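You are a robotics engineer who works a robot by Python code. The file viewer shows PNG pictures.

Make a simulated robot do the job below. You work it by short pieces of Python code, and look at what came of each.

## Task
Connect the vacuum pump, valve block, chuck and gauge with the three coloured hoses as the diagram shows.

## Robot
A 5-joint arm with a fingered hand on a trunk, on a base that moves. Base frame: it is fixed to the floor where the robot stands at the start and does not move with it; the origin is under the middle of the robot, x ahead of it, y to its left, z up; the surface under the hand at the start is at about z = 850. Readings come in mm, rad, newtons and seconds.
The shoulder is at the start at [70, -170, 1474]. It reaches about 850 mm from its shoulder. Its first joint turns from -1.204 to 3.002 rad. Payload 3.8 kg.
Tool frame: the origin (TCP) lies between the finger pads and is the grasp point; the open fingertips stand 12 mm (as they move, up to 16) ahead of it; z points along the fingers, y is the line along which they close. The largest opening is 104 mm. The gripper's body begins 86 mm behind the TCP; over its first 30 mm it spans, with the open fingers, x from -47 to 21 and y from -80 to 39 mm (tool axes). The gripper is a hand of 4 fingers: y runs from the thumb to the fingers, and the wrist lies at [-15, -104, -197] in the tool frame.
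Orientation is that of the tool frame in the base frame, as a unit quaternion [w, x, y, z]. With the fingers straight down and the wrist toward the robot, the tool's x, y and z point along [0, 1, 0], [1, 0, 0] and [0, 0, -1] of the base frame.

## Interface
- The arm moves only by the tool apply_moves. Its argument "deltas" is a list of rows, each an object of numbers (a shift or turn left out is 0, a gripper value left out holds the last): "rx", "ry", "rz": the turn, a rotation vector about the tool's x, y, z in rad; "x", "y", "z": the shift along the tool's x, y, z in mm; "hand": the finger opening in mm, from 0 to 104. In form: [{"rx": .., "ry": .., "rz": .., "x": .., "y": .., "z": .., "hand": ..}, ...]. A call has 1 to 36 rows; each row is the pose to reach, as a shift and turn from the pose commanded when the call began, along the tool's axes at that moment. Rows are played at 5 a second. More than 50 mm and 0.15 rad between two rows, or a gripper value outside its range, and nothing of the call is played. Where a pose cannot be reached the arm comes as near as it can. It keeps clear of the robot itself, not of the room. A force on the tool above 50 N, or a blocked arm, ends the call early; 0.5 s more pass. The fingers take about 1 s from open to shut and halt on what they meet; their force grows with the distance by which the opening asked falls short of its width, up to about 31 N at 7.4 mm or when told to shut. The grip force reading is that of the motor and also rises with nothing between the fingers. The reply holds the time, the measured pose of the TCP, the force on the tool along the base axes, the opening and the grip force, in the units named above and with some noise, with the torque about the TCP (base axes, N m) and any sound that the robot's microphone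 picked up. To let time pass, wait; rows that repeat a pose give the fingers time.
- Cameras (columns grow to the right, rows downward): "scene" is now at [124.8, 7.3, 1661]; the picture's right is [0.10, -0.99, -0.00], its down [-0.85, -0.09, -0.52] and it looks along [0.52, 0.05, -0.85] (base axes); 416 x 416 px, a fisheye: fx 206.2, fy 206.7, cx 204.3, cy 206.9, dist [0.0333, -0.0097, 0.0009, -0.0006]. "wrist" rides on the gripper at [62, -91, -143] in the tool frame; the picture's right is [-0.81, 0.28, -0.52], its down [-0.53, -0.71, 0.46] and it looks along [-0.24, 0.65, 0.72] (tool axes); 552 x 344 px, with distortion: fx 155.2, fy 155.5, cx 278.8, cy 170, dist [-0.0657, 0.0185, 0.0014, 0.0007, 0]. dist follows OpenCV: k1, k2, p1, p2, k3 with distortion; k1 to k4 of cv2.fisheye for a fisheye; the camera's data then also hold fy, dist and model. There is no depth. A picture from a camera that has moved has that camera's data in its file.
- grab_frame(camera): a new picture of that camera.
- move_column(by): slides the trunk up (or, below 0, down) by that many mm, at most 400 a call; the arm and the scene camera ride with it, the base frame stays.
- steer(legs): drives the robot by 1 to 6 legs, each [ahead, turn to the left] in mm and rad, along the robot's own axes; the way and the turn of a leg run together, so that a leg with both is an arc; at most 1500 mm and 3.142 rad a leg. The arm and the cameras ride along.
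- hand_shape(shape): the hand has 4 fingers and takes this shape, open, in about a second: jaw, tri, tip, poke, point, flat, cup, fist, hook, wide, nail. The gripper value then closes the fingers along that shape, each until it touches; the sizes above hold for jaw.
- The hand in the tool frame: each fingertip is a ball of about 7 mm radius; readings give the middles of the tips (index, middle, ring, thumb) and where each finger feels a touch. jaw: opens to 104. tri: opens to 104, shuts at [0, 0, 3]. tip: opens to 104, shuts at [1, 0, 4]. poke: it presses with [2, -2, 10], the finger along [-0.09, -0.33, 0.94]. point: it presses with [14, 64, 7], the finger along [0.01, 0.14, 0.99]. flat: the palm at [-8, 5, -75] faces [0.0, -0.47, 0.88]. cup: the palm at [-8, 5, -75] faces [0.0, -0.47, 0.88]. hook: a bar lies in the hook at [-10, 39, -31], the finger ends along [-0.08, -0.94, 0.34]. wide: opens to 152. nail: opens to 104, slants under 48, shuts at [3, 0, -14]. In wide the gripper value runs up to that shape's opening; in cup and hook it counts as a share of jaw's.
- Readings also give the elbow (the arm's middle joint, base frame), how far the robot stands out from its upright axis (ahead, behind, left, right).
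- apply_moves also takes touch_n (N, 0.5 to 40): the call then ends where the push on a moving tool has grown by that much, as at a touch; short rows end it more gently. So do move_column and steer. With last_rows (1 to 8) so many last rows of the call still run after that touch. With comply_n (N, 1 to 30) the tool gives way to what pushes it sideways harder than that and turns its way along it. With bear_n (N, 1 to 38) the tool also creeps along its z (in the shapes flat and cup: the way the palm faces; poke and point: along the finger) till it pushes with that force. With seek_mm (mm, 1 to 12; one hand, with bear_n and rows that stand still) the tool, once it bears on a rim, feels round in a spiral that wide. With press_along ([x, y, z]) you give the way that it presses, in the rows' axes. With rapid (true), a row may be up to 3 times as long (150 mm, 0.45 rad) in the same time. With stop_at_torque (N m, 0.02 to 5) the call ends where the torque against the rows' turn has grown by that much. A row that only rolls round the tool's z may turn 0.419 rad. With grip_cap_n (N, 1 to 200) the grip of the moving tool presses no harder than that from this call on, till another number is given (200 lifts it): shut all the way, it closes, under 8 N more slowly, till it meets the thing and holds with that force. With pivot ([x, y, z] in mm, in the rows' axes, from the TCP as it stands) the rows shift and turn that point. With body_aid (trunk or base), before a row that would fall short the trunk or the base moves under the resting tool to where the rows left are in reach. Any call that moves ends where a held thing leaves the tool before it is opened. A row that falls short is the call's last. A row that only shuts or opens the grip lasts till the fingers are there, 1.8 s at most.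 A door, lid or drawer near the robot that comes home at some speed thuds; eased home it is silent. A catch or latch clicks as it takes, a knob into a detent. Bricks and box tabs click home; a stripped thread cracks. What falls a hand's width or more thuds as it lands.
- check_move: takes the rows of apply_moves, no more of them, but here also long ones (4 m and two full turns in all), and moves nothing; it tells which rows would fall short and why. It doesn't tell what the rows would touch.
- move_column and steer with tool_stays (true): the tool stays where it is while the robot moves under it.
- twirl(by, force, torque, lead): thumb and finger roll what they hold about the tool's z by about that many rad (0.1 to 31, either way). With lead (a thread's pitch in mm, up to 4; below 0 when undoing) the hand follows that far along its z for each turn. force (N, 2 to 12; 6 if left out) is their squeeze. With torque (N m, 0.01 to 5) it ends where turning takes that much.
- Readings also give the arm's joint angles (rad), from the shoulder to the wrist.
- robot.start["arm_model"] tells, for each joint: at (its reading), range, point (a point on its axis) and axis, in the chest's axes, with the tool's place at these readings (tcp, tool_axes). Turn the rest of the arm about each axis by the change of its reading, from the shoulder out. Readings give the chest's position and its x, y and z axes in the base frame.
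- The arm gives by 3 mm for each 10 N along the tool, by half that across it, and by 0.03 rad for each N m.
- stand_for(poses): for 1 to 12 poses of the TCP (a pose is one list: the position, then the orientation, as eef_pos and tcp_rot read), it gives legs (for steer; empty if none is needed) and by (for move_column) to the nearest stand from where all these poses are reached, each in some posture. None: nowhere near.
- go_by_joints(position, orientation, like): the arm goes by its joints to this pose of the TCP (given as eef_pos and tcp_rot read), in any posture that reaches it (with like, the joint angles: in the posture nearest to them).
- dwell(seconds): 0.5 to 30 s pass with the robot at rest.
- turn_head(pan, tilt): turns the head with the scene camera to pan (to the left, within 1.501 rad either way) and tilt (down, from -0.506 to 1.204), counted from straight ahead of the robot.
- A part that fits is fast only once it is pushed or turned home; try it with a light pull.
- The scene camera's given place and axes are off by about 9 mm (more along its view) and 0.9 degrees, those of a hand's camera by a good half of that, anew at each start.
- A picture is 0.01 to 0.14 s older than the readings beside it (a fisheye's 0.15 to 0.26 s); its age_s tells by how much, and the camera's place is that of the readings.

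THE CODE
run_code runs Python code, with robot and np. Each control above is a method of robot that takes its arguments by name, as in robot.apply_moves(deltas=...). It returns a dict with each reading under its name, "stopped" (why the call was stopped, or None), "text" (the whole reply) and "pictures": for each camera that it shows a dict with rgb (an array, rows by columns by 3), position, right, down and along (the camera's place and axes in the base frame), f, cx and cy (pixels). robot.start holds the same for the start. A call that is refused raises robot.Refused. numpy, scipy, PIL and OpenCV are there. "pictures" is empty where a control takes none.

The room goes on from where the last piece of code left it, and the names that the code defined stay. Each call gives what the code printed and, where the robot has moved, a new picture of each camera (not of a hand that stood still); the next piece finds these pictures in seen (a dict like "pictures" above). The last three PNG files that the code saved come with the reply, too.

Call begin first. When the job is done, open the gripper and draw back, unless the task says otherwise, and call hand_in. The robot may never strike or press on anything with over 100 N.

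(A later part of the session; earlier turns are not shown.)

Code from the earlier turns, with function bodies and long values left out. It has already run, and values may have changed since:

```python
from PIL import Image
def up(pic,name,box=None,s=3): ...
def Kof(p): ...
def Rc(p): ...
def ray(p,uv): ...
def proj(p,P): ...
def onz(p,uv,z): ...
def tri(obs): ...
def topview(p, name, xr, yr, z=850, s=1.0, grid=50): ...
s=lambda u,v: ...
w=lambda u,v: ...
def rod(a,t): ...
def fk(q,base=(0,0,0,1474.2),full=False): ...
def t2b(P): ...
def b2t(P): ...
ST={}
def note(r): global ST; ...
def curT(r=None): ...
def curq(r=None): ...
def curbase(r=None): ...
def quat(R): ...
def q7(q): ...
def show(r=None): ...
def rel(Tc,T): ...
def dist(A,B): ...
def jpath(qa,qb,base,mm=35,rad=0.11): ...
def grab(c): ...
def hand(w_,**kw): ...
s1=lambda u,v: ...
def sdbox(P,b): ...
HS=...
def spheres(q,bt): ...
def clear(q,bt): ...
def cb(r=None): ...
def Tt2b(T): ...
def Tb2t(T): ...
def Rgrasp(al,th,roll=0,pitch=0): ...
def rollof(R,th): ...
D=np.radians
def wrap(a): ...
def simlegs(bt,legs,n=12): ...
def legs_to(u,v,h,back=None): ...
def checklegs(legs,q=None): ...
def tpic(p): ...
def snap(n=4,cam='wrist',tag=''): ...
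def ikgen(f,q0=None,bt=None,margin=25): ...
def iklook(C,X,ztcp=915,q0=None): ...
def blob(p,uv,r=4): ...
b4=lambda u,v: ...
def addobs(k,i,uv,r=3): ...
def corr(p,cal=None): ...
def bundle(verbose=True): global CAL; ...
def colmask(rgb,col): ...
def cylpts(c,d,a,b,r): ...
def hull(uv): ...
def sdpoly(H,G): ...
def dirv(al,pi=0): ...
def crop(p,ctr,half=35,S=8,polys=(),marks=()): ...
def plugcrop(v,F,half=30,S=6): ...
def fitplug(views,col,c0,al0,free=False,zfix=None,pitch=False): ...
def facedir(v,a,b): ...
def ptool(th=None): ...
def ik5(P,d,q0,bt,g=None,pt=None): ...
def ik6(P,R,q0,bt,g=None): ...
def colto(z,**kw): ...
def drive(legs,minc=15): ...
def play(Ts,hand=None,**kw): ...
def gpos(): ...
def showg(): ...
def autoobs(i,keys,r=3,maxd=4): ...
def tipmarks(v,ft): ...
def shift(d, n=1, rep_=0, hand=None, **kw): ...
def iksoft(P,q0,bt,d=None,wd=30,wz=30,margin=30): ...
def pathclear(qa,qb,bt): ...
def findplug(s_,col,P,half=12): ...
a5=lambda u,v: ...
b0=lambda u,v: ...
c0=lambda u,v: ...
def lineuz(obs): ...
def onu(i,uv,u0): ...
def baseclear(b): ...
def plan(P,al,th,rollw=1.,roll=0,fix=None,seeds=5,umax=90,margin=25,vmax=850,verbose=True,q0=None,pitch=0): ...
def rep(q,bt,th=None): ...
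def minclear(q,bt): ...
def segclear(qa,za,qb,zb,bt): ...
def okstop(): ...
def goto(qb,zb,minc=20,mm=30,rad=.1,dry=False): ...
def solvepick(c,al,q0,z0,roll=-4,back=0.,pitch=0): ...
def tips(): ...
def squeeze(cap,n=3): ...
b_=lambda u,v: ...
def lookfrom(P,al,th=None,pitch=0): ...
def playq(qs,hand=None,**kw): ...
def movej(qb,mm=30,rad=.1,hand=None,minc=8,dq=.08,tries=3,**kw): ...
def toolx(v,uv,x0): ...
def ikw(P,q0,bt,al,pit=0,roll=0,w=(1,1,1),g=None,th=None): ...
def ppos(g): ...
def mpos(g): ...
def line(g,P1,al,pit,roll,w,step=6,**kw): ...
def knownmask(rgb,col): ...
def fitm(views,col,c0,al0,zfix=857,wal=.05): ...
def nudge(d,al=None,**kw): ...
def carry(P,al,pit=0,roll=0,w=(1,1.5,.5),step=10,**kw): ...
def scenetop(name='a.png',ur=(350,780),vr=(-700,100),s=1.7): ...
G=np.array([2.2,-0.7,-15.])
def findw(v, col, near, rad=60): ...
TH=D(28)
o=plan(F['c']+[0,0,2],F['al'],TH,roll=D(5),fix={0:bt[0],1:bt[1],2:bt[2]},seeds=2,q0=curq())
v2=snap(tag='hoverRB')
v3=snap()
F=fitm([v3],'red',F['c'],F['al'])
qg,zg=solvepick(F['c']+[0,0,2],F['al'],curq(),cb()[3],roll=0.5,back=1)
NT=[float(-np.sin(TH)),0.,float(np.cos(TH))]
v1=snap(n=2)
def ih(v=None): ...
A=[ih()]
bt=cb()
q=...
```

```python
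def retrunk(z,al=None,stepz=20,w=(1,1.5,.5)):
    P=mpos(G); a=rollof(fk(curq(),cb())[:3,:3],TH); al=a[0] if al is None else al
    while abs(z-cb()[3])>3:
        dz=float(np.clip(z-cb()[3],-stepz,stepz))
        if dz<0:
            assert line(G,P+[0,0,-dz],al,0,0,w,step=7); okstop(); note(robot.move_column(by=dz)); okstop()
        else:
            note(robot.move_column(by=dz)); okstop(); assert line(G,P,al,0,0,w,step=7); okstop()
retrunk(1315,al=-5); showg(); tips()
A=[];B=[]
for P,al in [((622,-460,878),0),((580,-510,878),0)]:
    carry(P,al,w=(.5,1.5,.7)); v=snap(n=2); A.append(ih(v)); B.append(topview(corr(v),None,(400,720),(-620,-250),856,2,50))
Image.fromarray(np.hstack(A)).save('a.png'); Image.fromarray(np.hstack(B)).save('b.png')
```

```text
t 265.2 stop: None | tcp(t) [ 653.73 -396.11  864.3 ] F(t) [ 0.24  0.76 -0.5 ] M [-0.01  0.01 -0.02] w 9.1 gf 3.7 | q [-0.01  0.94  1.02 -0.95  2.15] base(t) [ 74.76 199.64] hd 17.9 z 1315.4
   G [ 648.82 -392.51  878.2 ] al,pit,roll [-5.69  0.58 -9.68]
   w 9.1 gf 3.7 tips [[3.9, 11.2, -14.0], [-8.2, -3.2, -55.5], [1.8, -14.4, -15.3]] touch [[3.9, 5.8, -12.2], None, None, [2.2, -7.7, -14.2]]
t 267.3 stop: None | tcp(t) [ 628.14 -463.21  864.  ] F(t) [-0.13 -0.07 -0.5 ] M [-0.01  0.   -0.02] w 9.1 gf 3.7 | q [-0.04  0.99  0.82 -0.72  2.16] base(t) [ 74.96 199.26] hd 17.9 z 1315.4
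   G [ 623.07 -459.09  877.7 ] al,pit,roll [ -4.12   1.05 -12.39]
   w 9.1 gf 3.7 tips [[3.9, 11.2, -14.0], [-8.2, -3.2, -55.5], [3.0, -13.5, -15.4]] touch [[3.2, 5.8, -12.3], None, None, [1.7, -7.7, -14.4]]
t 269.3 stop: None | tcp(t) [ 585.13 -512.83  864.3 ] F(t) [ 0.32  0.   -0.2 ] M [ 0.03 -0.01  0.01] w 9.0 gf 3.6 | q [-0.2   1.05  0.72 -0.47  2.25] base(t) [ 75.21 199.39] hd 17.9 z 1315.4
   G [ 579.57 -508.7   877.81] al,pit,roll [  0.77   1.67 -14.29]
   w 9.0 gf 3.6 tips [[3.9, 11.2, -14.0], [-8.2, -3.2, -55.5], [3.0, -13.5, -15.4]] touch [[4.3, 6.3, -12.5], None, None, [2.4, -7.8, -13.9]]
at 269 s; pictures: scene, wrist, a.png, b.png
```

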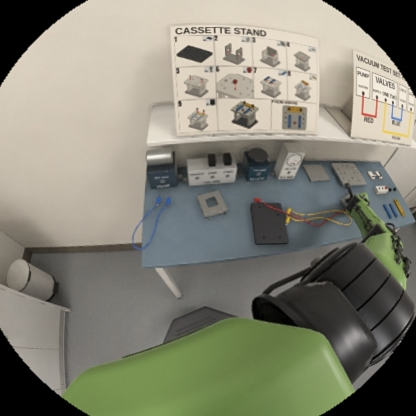

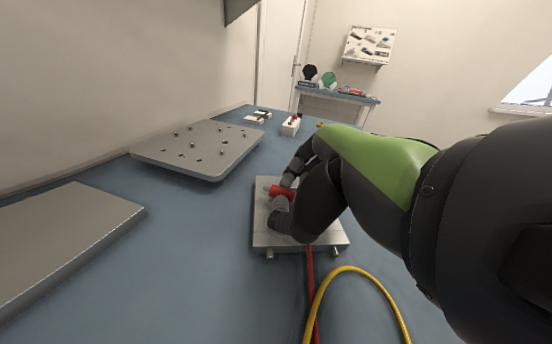

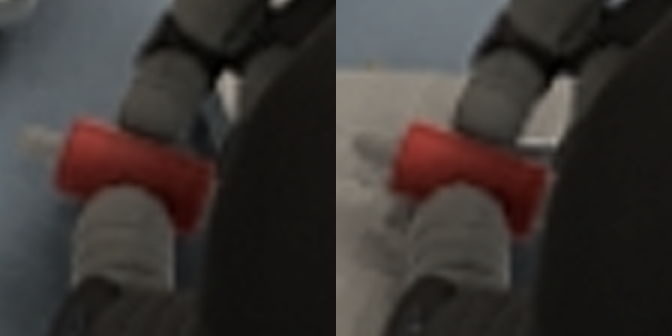

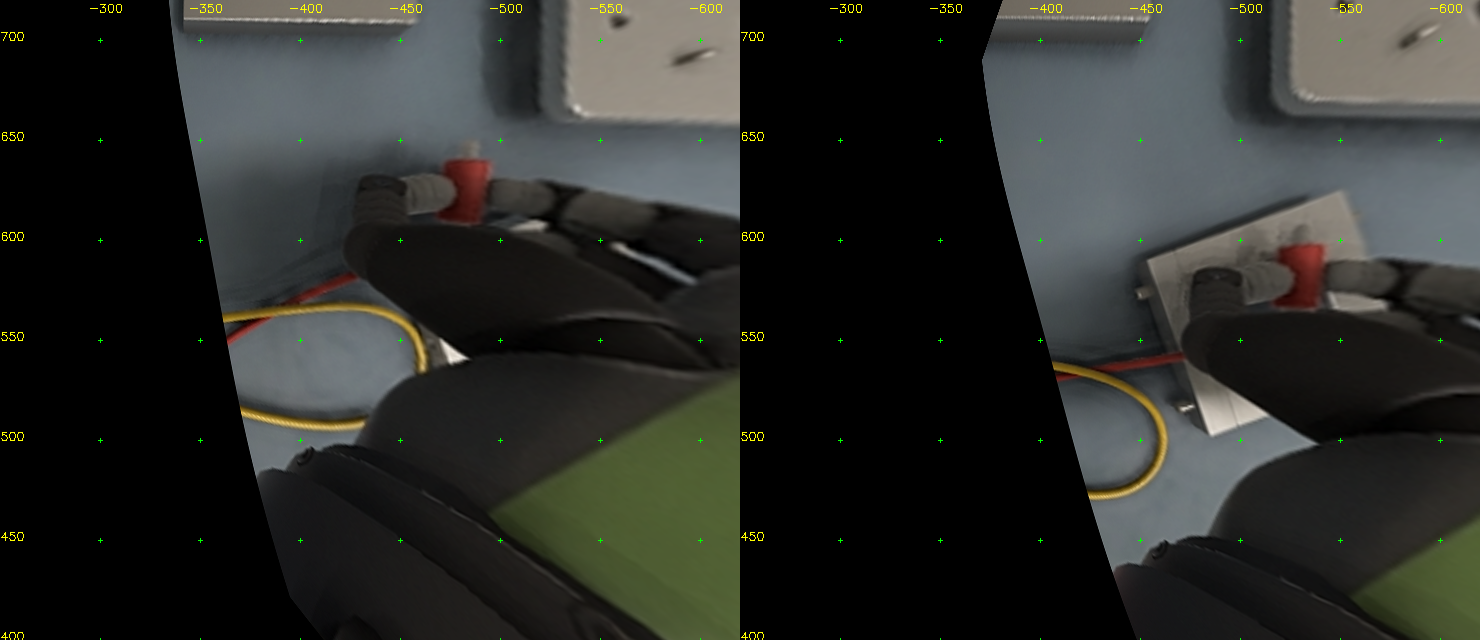

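```python
A=[];B=[]
for P,al in [((525,-530,881),5),((470,-520,875),10)]:
    carry(P,al,w=(.5,1.5,1.)); v=snap(n=2); A.append(v['rgb']); B.append(scenetop(None,(340,700),(-680,0),1.7))
up(np.hstack(A),'a.png',None,1.6); Image.fromarray(np.vstack(B)).save('b.png')
```

```text
t 273.3 stop: None | tcp(t) [ 532.75 -532.09  867.1 ] F(t) [ 0.77 -0.56 -0.2 ] M [0.   0.   0.02] w 8.6 gf 4.0 | q [-0.49  1.13  0.68 -0.11  2.48] base(t) [ 75.09 199.33] hd 17.9 z 1315.4
   G [ 526.48 -530.08  880.77] al,pit,roll [10.04  2.98 -9.63]
   w 8.6 gf 4.0 tips [[3.3, 9.8, -13.3], [-8.2, -3.2, -55.5], [3.0, -13.5, -15.4]] touch [[-0.1, 4.3, -8.4], None, None, [0.8, -7.2, -11.2]]
t 275.7 stop: None | tcp(t) [ 473.45 -518.95  858.3 ] F(t) [ 0.34  0.42 -0.4 ] M [-0.    0.03  0.03] w 8.6 gf 3.5 | q [-0.81  1.2   0.73  0.13  2.71] base(t) [ 73.62 200.32] hd 17.9 z 1312.1
   G [ 468.4  -519.83  872.58] al,pit,roll [15.99  0.    0.63]
   w 8.6 gf 3.5 tips [[3.3, 9.8, -13.3], [-8.2, -3.2, -55.5], [3.0, -13.5, -15.4]] touch [[0.2, 5.2, -8.7], None, None, [0.6, -8.1, -9.9]]
at 276 s; pictures: scene, wrist, a.png, b.png
```

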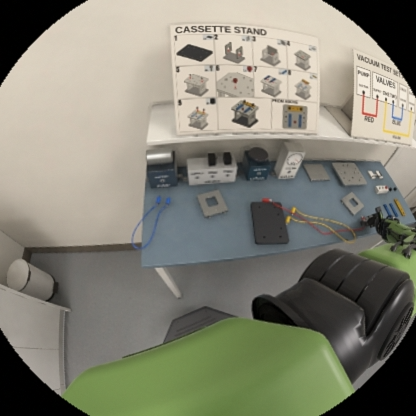

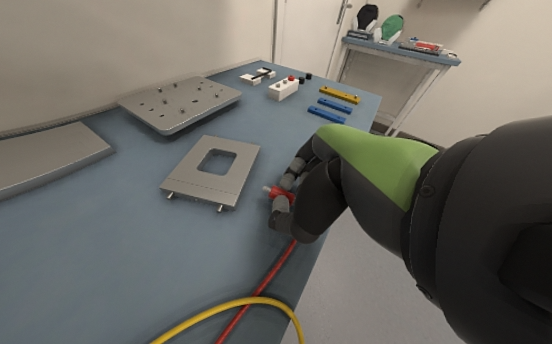

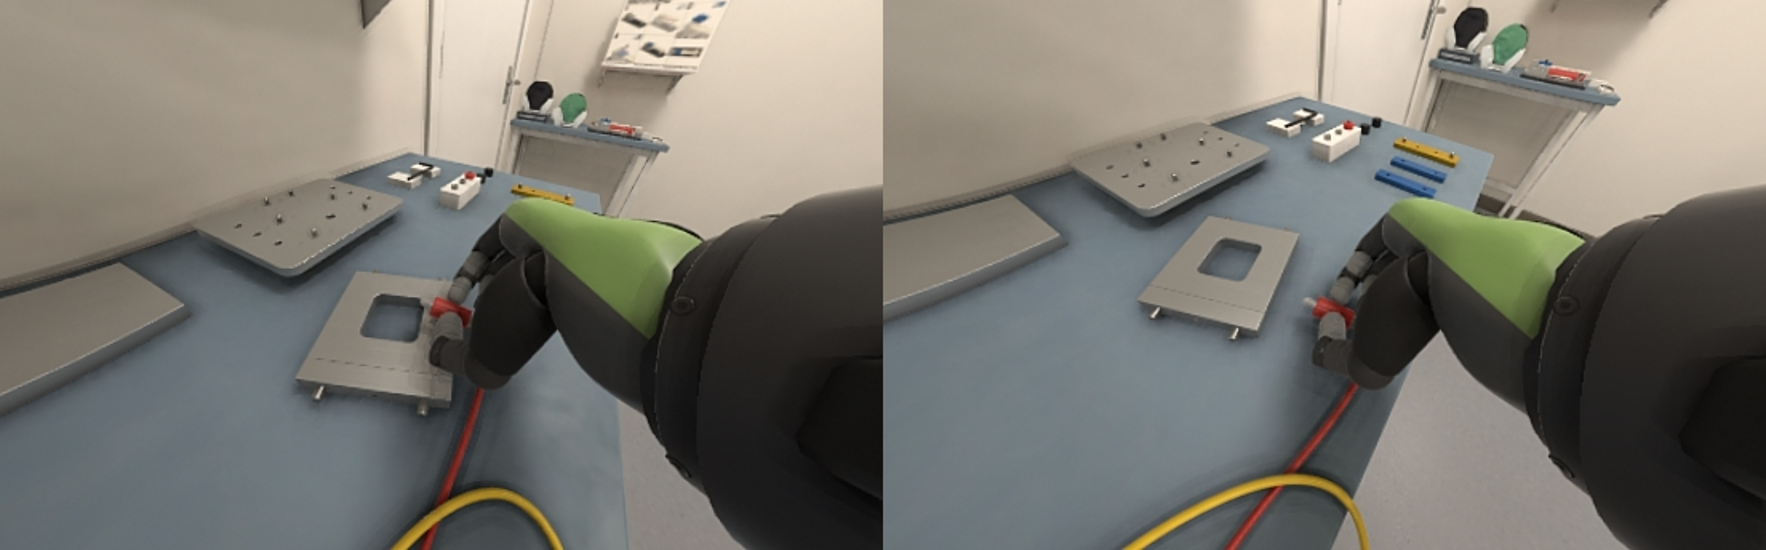

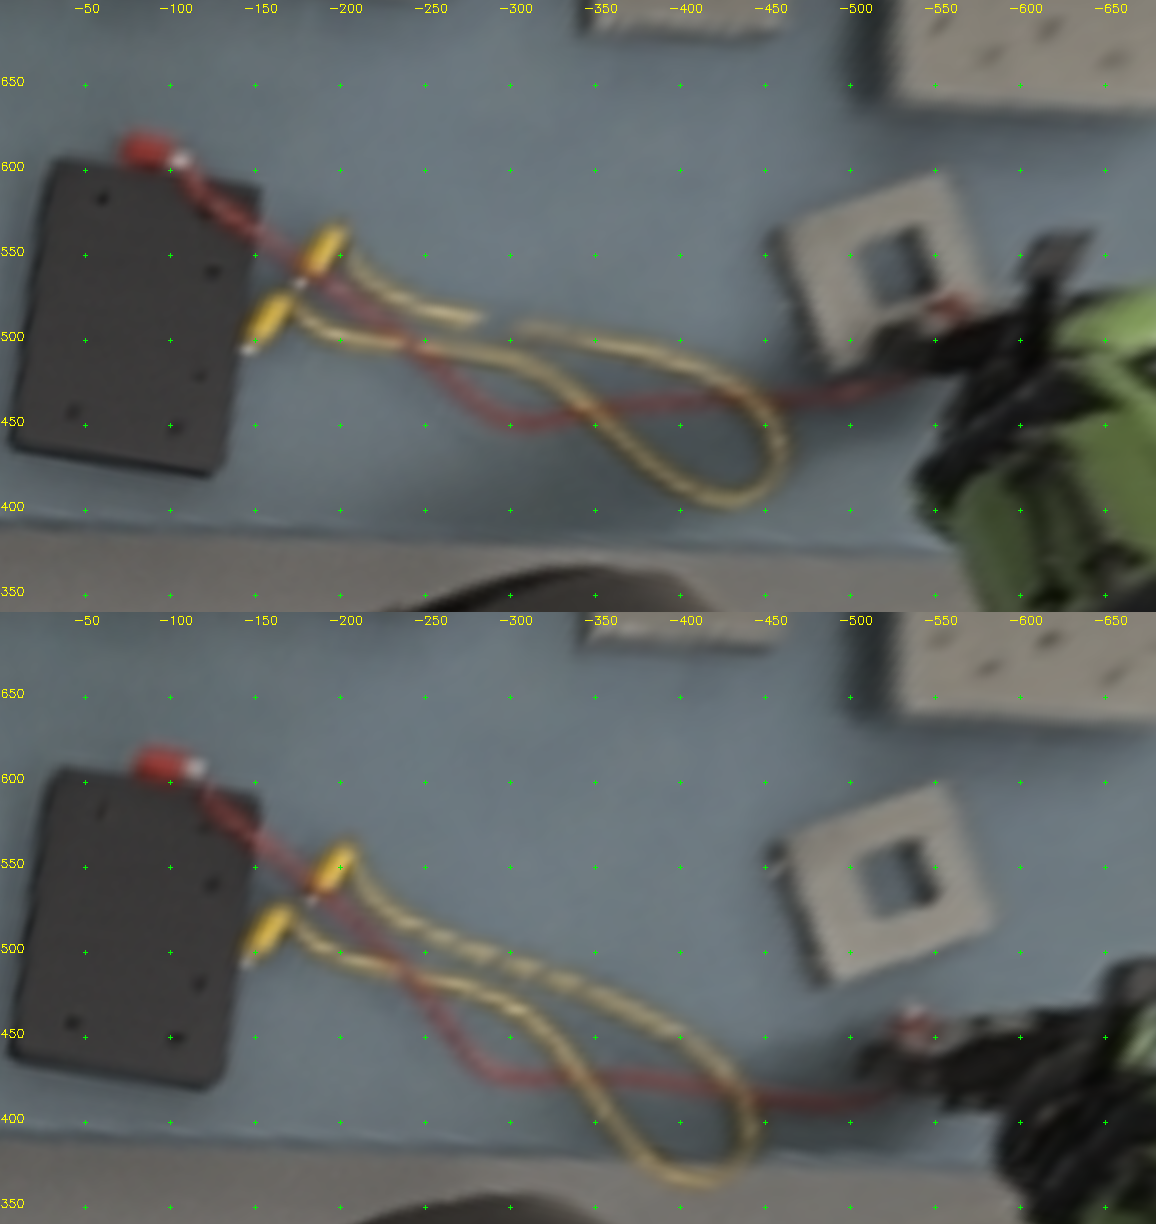

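```python
A=[ih()]
note(robot.move_column(by=-7.)); showg(); tips()
for k in range(3):
    if ST['stopped']: break
    note(robot.dwell(seconds=5)); tips(); A.append(ih())
if not ST['stopped']:
    squeeze(12,5); A.append(ih())
    note(robot.dwell(seconds=5)); tips(); A.append(ih())
A+=[A[0]*0]*(6-len(A)); Image.fromarray(np.vstack([np.hstack(A[:3]),np.hstack(A[3:])])).save('a.png'); showg()
```

```text
t 278.2 stop: None | tcp(t) [ 472.02 -518.81  851.6 ] F(t) [-0.33  0.63  0.1 ] M [ 0.03 -0.01  0.02] w 8.5 gf 3.9 | q [-0.81  1.2   0.73  0.13  2.71] base(t) [ 74.96 199.26] hd 17.9 z 1305.9
   G [ 467.   -519.66  865.9 ] al,pit,roll [15.94 -0.16  0.56]
   w 8.5 gf 3.9 tips [[3.3, 9.8, -13.3], [-8.2, -3.2, -55.5], [3.0, -13.5, -15.4]] touch [[1.7, 4.5, -9.1], None, None, [1.6, -8.6, -11.6]]
   w 8.5 gf 3.9 tips [[3.3, 9.8, -13.3], [-8.2, -3.2, -55.5], [3.0, -13.5, -15.4]] touch [[2.0, 5.4, -10.3], None, None, [0.4, -8.2, -10.6]]
   w 8.5 gf 3.8 tips [[3.3, 9.8, -13.3], [-8.2, -3.2, -55.5], [3.0, -13.5, -15.4]] touch [[1.8, 4.4, -8.5], None, None, [0.7, -7.6, -11.4]]
   w 8.5 gf 4.0 tips [[3.3, 9.8, -13.3], [-8.2, -3.2, -55.5], [3.0, -13.5, -15.4]] touch [[2.1, 5.4, -9.2], None, None, [1.7, -8.5, -11.8]]
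   w 7.4 gf 5.3 tips [[4.3, 10.6, -12.8], [-8.5, -3.0, -56.4], [2.2, -13.8, -14.7]] touch [[0.1, 5.1, -8.7], None, None, [-0.4, -7.6, -9.5]]
   w 7.6 gf 4.9 tips [[4.3, 10.6, -12.8], [-8.5, -3.0, -56.4], [2.9, -13.8, -14.7]] touch [[3.0, 5.4, -10.1], None, None, [1.6, -8.8, -9.5]]
t 299.2 stop: None | tcp(t) [ 471.7 -518.5  851.7] F(t) [0.25 0.13 0.2 ] M [-0.01  0.01  0.01] w 7.6 gf 4.9 | q [-0.81  1.2   0.73  0.13  2.71] base(t) [ 74.73 199.54] hd 17.9 z 1306.0
   G [ 466.68 -519.35  866.  ] al,pit,roll [15.94 -0.16  0.56]
at 299 s; pictures: scene, wrist, a.png
```

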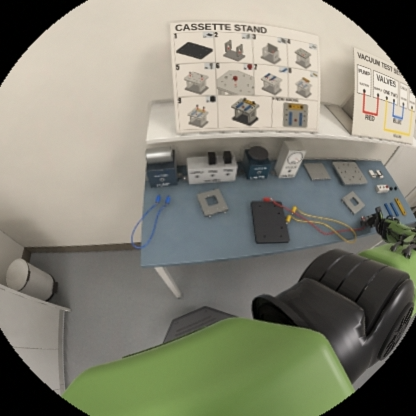

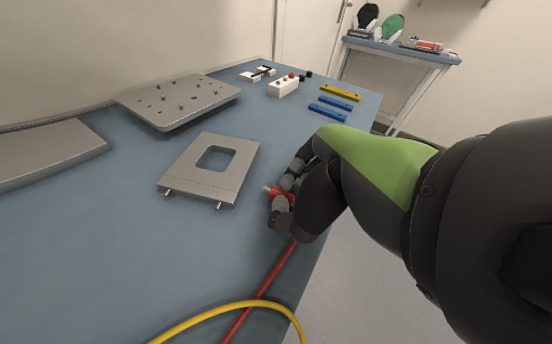

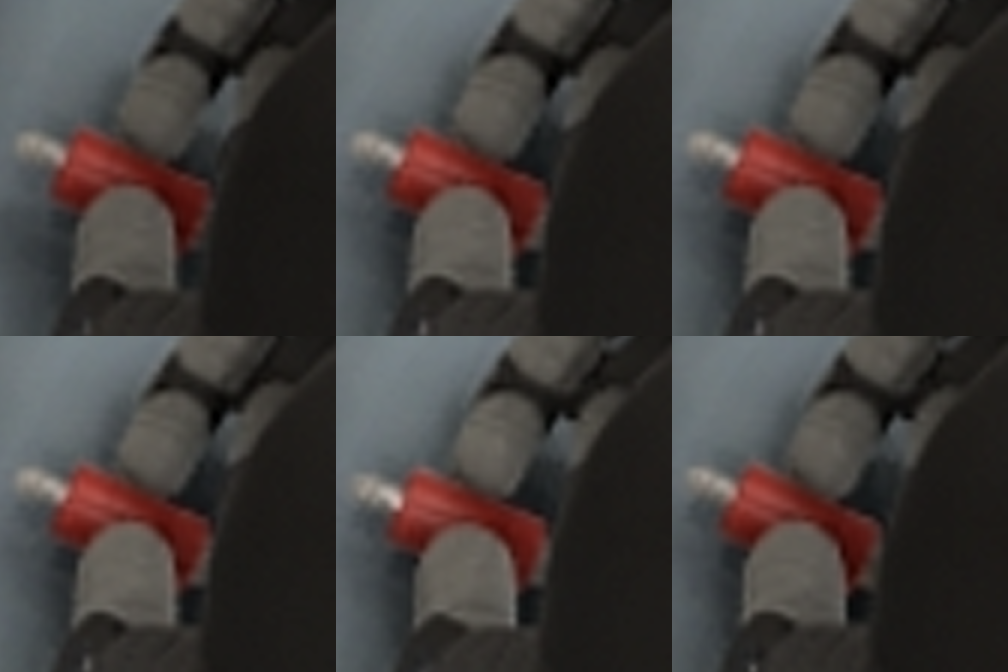

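```python
note(robot.move_column(by=-8.,touch_n=2.)); showg(); tips()
hand(26); note(robot.move_column(by=50.)); okstop(); note(robot.dwell(seconds=1)); showg()
v=snap(); _=topview(corr(v),'a.png',(340,640),(-620,-250),856,3,50); _=scenetop('b.png',(340,700),(-680,0),1.9)
```

```text
t 300.4 stop: the force on the tool changed by as much as was asked; the commanded pose is now the measured one | tcp(t) [ 473.95 -519.    848.6 ] F(t) [ 0.1  -0.35  1.  ] M [0.02 0.02 0.  ] w 7.3 gf 5.7 | q [-0.82  1.21  0.73  0.13  2.72] base(t) [ 74.56 200.65] hd 17.9 z 1301.0
   G [ 468.96 -519.86  862.91] al,pit,roll [15.95 -0.27  0.6 ]
   w 7.3 gf 5.7 tips [[4.3, 10.6, -12.8], [-8.5, -3.0, -56.4], [2.9, -13.8, -14.7]] touch [[1.9, 4.5, -9.4], None, None, [1.4, -8.8, -10.7]]
t 304.0 stop: None | tcp(t) [ 472.57 -519.4   898.3 ] F(t) [-0.31 -0.32  0.2 ] M [ 0.02 -0.02  0.  ] w 25.9 gf 0.0 | q [-0.81  1.2   0.73  0.13  2.72] base(t) [ 74.48 199.41] hd 17.9 z 1350.9
   G [ 467.55 -520.28  912.6 ] al,pit,roll [15.97 -0.13  0.67]
at 304 s; pictures: scene, wrist, a.png, b.png
```

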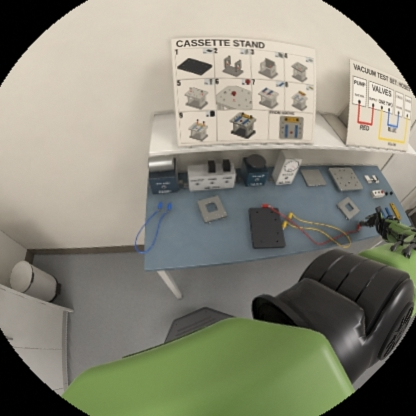

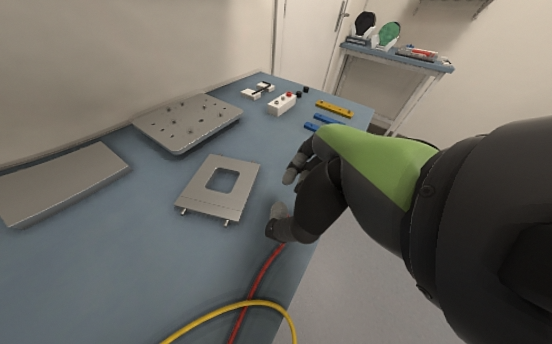

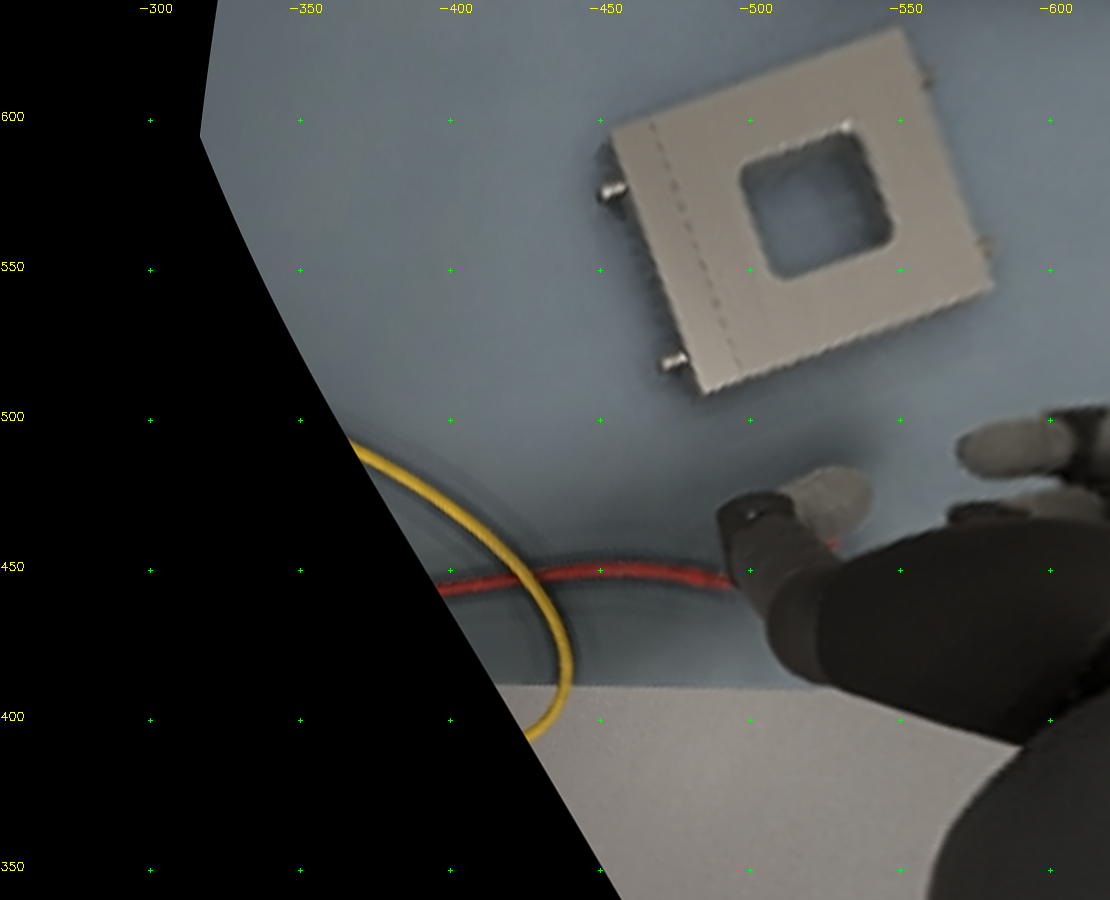

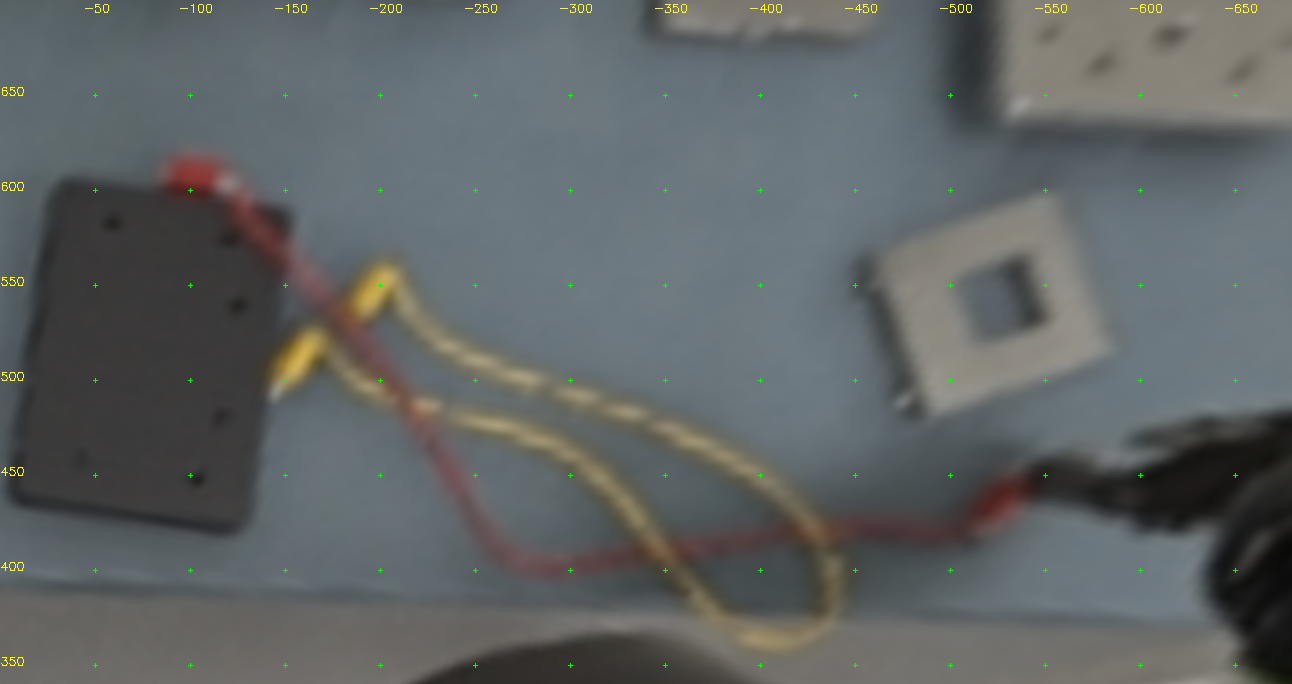

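```python
GN=G.copy(); GT=np.array([0.2,-0.5,3.4]); HSN=HS.copy(); HST=HS.copy(); HST[8]=[0,-45,-65,22]; HST[9]=[0,-25,-25,13]
def mode(m,th):
    global G,TH
    G=(GN if m=='nail' else GT).copy(); TH=D(th); HS[:]=HSN if m=='nail' else HST
    if ST['shape']!=m: note(robot.hand_shape(shape=m))
note(robot.move_column(by=25.)); mode('tip',4); hand(40); GTH=np.array([0,-28.5,3.])
bt=cb(); bt[3]=1385; q=np.array([-0.8,1.1,1.1,0.3,1.5])
for P in [(540,-345,860),(495,-330,860),(450,-315,860)]:
    q=ikw(P,q,bt,75,0,-6,w=(.5,.7,1.5),g=GTH); rep(q,bt)
goto(q,1385+35); note(robot.dwell(seconds=.5)); showg(); print(ST['fingertips'])
v=snap(); _=topview(corr(v),'a.png',(380,660),(-500,-100),856,3,50)
```

```text
q [-0.54  1.06  1.08 -0.06  1.5 ] z 1385 G [ 565.62 -354.92  865.41] al,pit,roll [ 67.99  -1.87 -11.93] {'table': 23}
  q [-0.73  1.14  1.15  0.07  1.58] z 1385 G [ 522.05 -336.81  862.42] al,pit,roll [75.41  0.18 -5.74] {'table': 23}
  q [-0.81  1.14  1.06  0.42  1.53] z 1385 G [ 477.95 -316.32  861.27] al,pit,roll [87.18  7.58 -3.35] {'table': 23}
goto: clearance 58, 2 steps
t 312.8 stop: None | tcp(t) [ 477.58 -316.73  899.2 ] F(t) [-0.27 -0.86 -0.1 ] M [-0.01 -0.01 -0.01] w 40.5 gf 0.0 | q [-0.81  1.13  1.06  0.41  1.53] base(t) [ 73.63 199.69] hd 17.9 z 1421.6
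   G [ 477.34 -315.84  895.89] al,pit,roll [87.14  7.58 -3.54]
[[0.3, 27.3, 3.8], [-7.9, -3.2, -47.1], [-24.8, -7.0, -54.9], [0.0, -27.3, 3.3]]
at 313 s; pictures: scene, wrist, a.png
```

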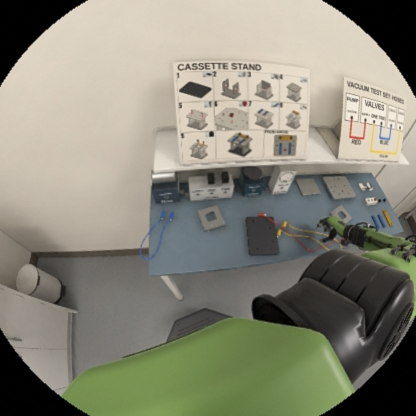

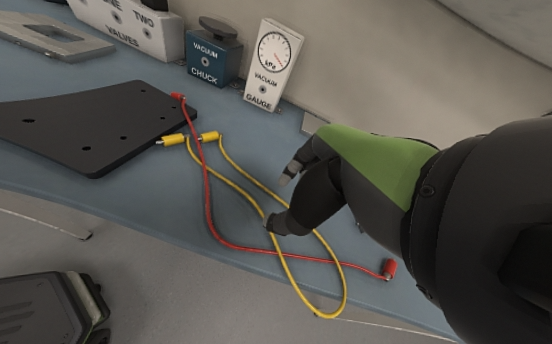

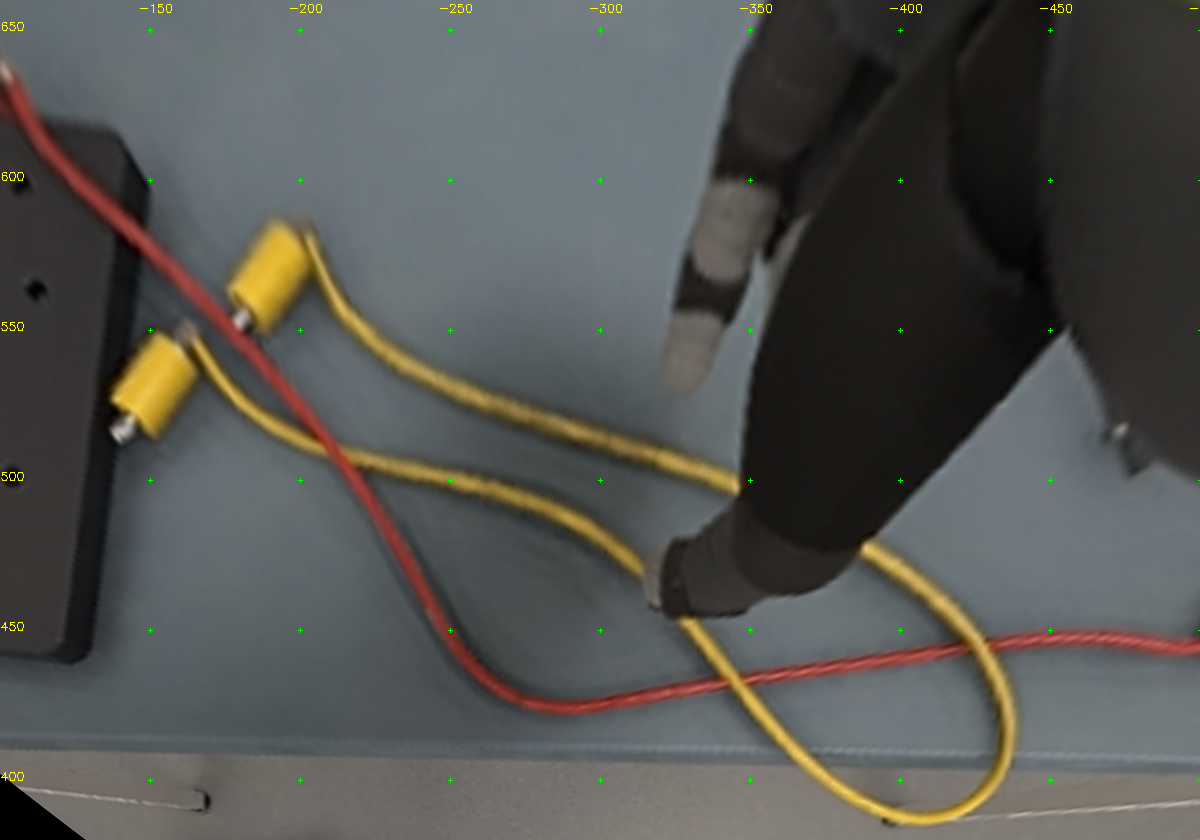

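```python
hand(26); GTH=np.array([0,-21.5,3.])
line(GTH,(446,-305,mpos(GTH)[2]),85,4,-5,(.5,.7,1.5))
note(robot.move_column(by=float(868-mpos(GTH)[2]))); okstop()
note(robot.move_column(by=-14.,touch_n=2.)); showg(); tips(); ZTH=mpos(GTH)[2]; print(ZTH)
line(GTH,(495,-328,ZTH+.8),78,0,-6,(.5,.7,1.5),step=5); okstop()
line(GTH,(545,-350,ZTH+.8),72,0,-8,(.5,.7,1.5),step=5); okstop(); showg()
v=snap(); _=scenetop('b.png',(340,700),(-680,0),1.9)
```

```text
t 317.5 stop: the force on the tool changed by as much as was asked; the commanded pose is now the measured one | tcp(t) [ 469.54 -304.74  863.6 ] F(t) [-0.5  -0.26  1.  ] M [0.06 0.06 0.02] w 26.0 gf 0.1 | q [-0.83  1.14  1.07  0.49  1.48] base(t) [ 73.75 200.07] hd 17.9 z 1383.3
   G [ 469.21 -303.81  860.3 ] al,pit,roll [92.13  8.64 -3.59]
   w 26.0 gf 0.1 tips [[0.6, 19.3, 4.1], [-9.8, -4.7, -47.7], [-0.2, -21.0, 3.5]] touch [None, None, None, [-6.5, -23.2, 10.6]]
859.676819854876
t 322.9 stop: None | tcp(t) [ 565.03 -360.21  867.4 ] F(t) [ 0.22  0.03 -0.2 ] M [-0.01  0.03  0.02] w 25.9 gf 0.0 | q [-0.54  1.07  1.06 -0.04  1.53] base(t) [ 74.66 200.62] hd 17.9 z 1381.6
   G [ 565.38 -359.94  863.99] al,pit,roll [ 67.24  -0.93 -11.98]
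at 323 s; pictures: scene, wrist, b.png
```

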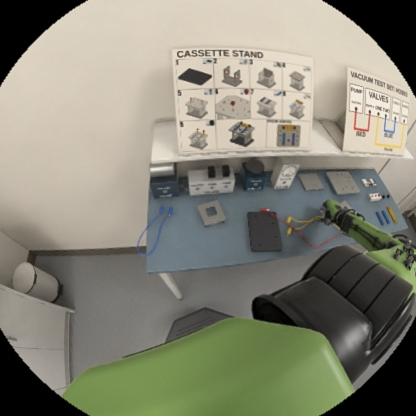

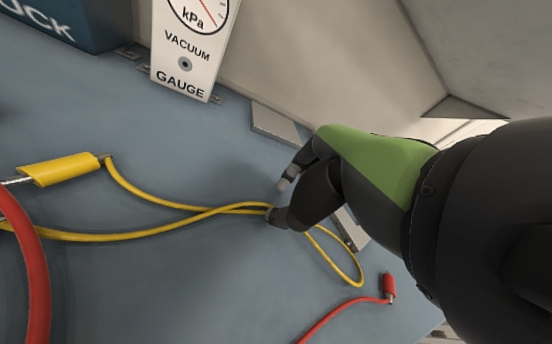

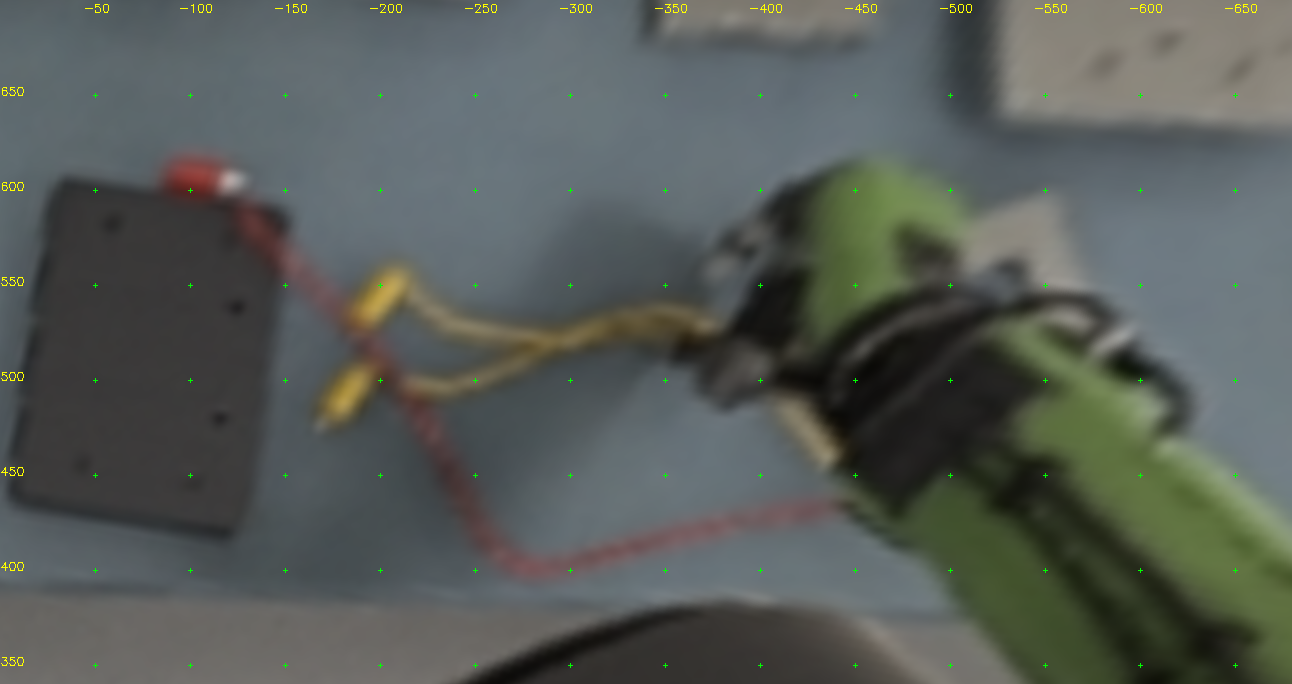

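```python
line(GTH,(535,-346,ZTH+2),72,0,-8,(.5,.7,1.5),step=5); note(robot.move_column(by=40.)); okstop()
hand(50); GTH=np.array([0,-33,3.])
for z in [1300,1340]:
  bt=cb(); bt[3]=z; q=np.array([-0.8,1.4,1.5,-0.1,1.8])
  for P in [(630,-160,860),(590,-157,860),(548,-152,860)]:
    q=ikw(P,q,bt,85,0,-8,w=(.5,.7,1.),g=GTH); rep(q,bt)
goto(q,1340+35); note(robot.dwell(seconds=.5)); showg(); print(ST['fingertips'])
v=snap(); _=topview(corr(v),'a.png',(440,720),(-320,0),862,3.5,50)
```

```text
q [-0.46  1.11  1.65 -0.45  1.43] z 1300 G [ 660.34 -165.53  870.25] al,pit,roll [ 79.87   1.86 -19.05] {'table': 24, 'inst': 52, 'gauge': 42}
  q [-0.67  1.31  1.71 -0.37  1.63] z 1300 G [ 621.74 -159.63  866.47] al,pit,roll [ 85.27   2.01 -12.15] {'table': 24}
  q [-0.86  1.49  1.88 -0.64  1.84] z 1300 G [ 579.99 -156.99  862.93] al,pit,roll [80.29 -4.83 -5.91] {'table': 24}
  q [-0.31  0.91  1.57 -0.57  1.19] z 1340 G [ 660.07 -167.75  869.59] al,pit,roll [ 74.35  -2.52 -17.87] {'table': 24, 'inst': 50, 'gauge': 40, 'disc': 59}
  q [-0.51  1.04  1.65 -0.45  1.35] z 1340 G [ 621.08 -162.    868.09] al,pit,roll [ 80.48   0.13 -15.09] {'table': 24}
  q [-0.68  1.17  1.73 -0.41  1.48] z 1340 G [ 579.98 -154.82  865.06] al,pit,roll [84.61  0.42 -9.64] {'table': 24}
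goto: clearance 59, 2 steps
t 329.5 stop: None | tcp(t) [ 579.47 -154.97  903.3 ] F(t) [ 0.29 -0.09  0.7 ] M [-0.03  0.01 -0.02] w 48.9 gf 0.0 | q [-0.67  1.16  1.73 -0.42  1.48] base(t) [ 74.16 199.72] hd 17.9 z 1377.1
   G [ 579.6  -154.52  899.89] al,pit,roll [84.31  0.29 -9.83]
[[0.0, 32.9, 4.6], [-9.8, -4.7, -47.7], [-25.2, -7.0, -55.0], [0.0, -33.4, 3.1]]
at 329 s; pictures: scene, wrist, a.png
```

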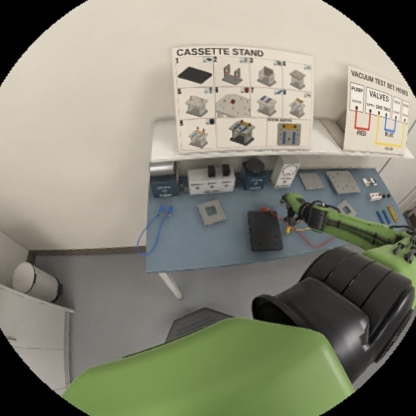

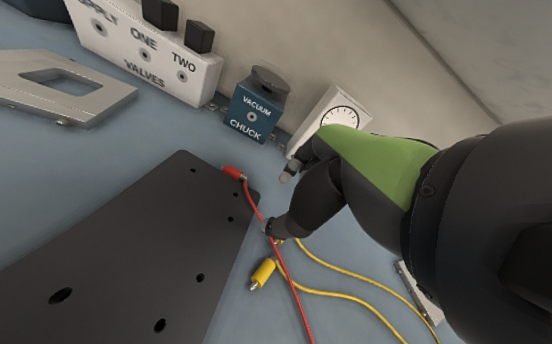

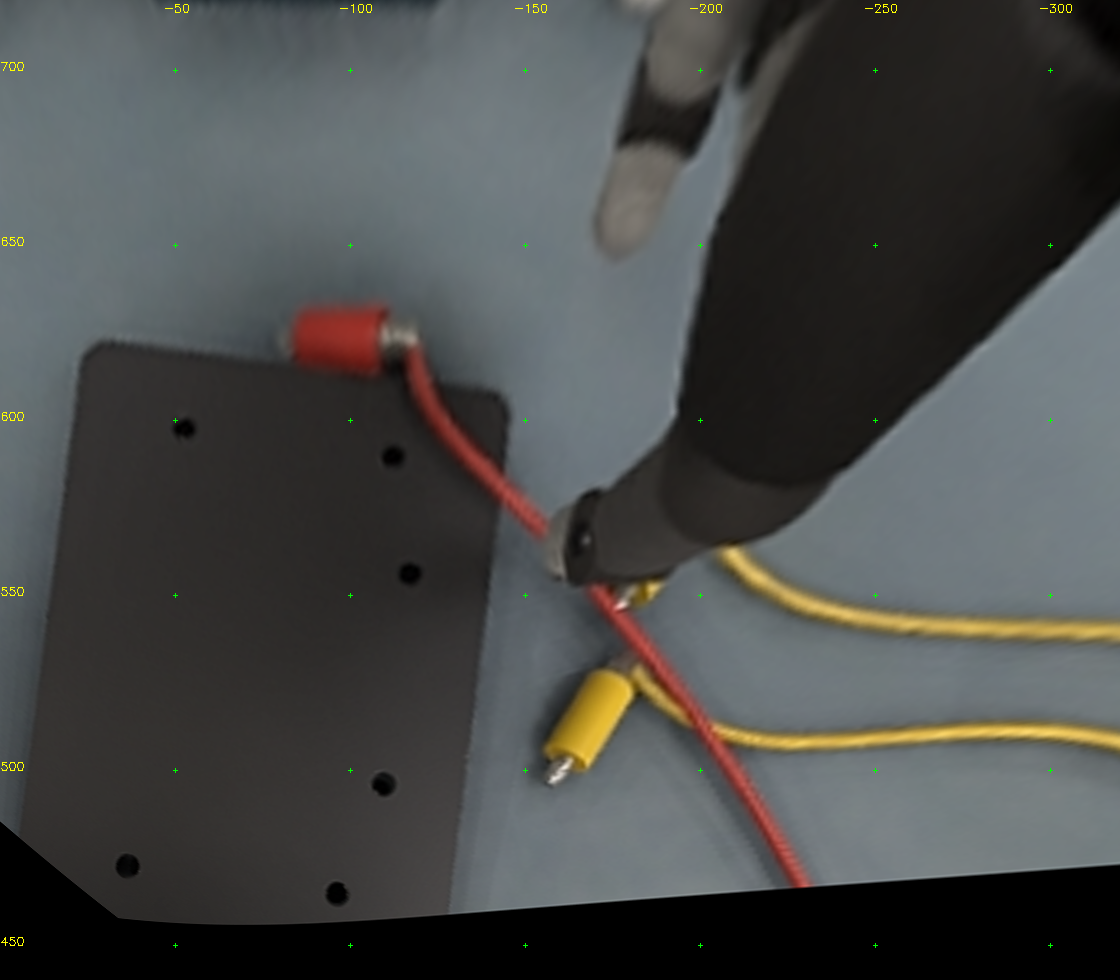

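```python
note(robot.move_column(by=float(868-mpos(GTH)[2]))); okstop()
note(robot.move_column(by=-7.,touch_n=2.)); showg(); tips(); ZTH=mpos(GTH)[2]; print(ZTH)
line(GTH,(590,-157,861),82,0,-12,(.5,.7,1.),step=5); okstop()
line(GTH,(622,-161,860.5),78,0,-15,(.5,.7,1.),step=5); okstop(); showg()
line(GTH,(610,-160,864),78,0,-15,(.5,.7,1.),step=5); note(robot.move_column(by=45.)); note(robot.dwell(seconds=.5))
v=snap(); _=topview(corr(v),'a.png',(440,760),(-320,0),857,3,50)
```

```text
t 331.5 stop: None | tcp(t) [ 580.61 -155.33  867.7 ] F(t) [ 0.59  0.86 -0.3 ] M [ 0.02 -0.01  0.02] w 48.9 gf 0.2 | q [-0.67  1.16  1.73 -0.42  1.48] base(t) [ 74.37 200.39] hd 17.9 z 1339.5
   G [ 580.73 -154.88  864.29] al,pit,roll [84.32  0.3  -9.67]
   w 48.9 gf 0.2 tips [[0.0, 32.9, 4.6], [-9.8, -4.7, -47.7], [0.0, -33.4, 3.1]] touch None
859.0082423320143
t 335.6 stop: None | tcp(t) [ 651.2  -168.28  874.  ] F(t) [-0.19 -0.26 -0.4 ] M [ 0.    0.01 -0.02] w 49.1 gf 0.1 | q [-0.36  0.94  1.58 -0.52  1.25] base(t) [ 74.37 200.39] hd 17.9 z 1339.7
   G [ 651.84 -168.03  870.63] al,pit,roll [ 75.61  -0.65 -17.77]
at 338 s; pictures: scene, wrist, a.png
```

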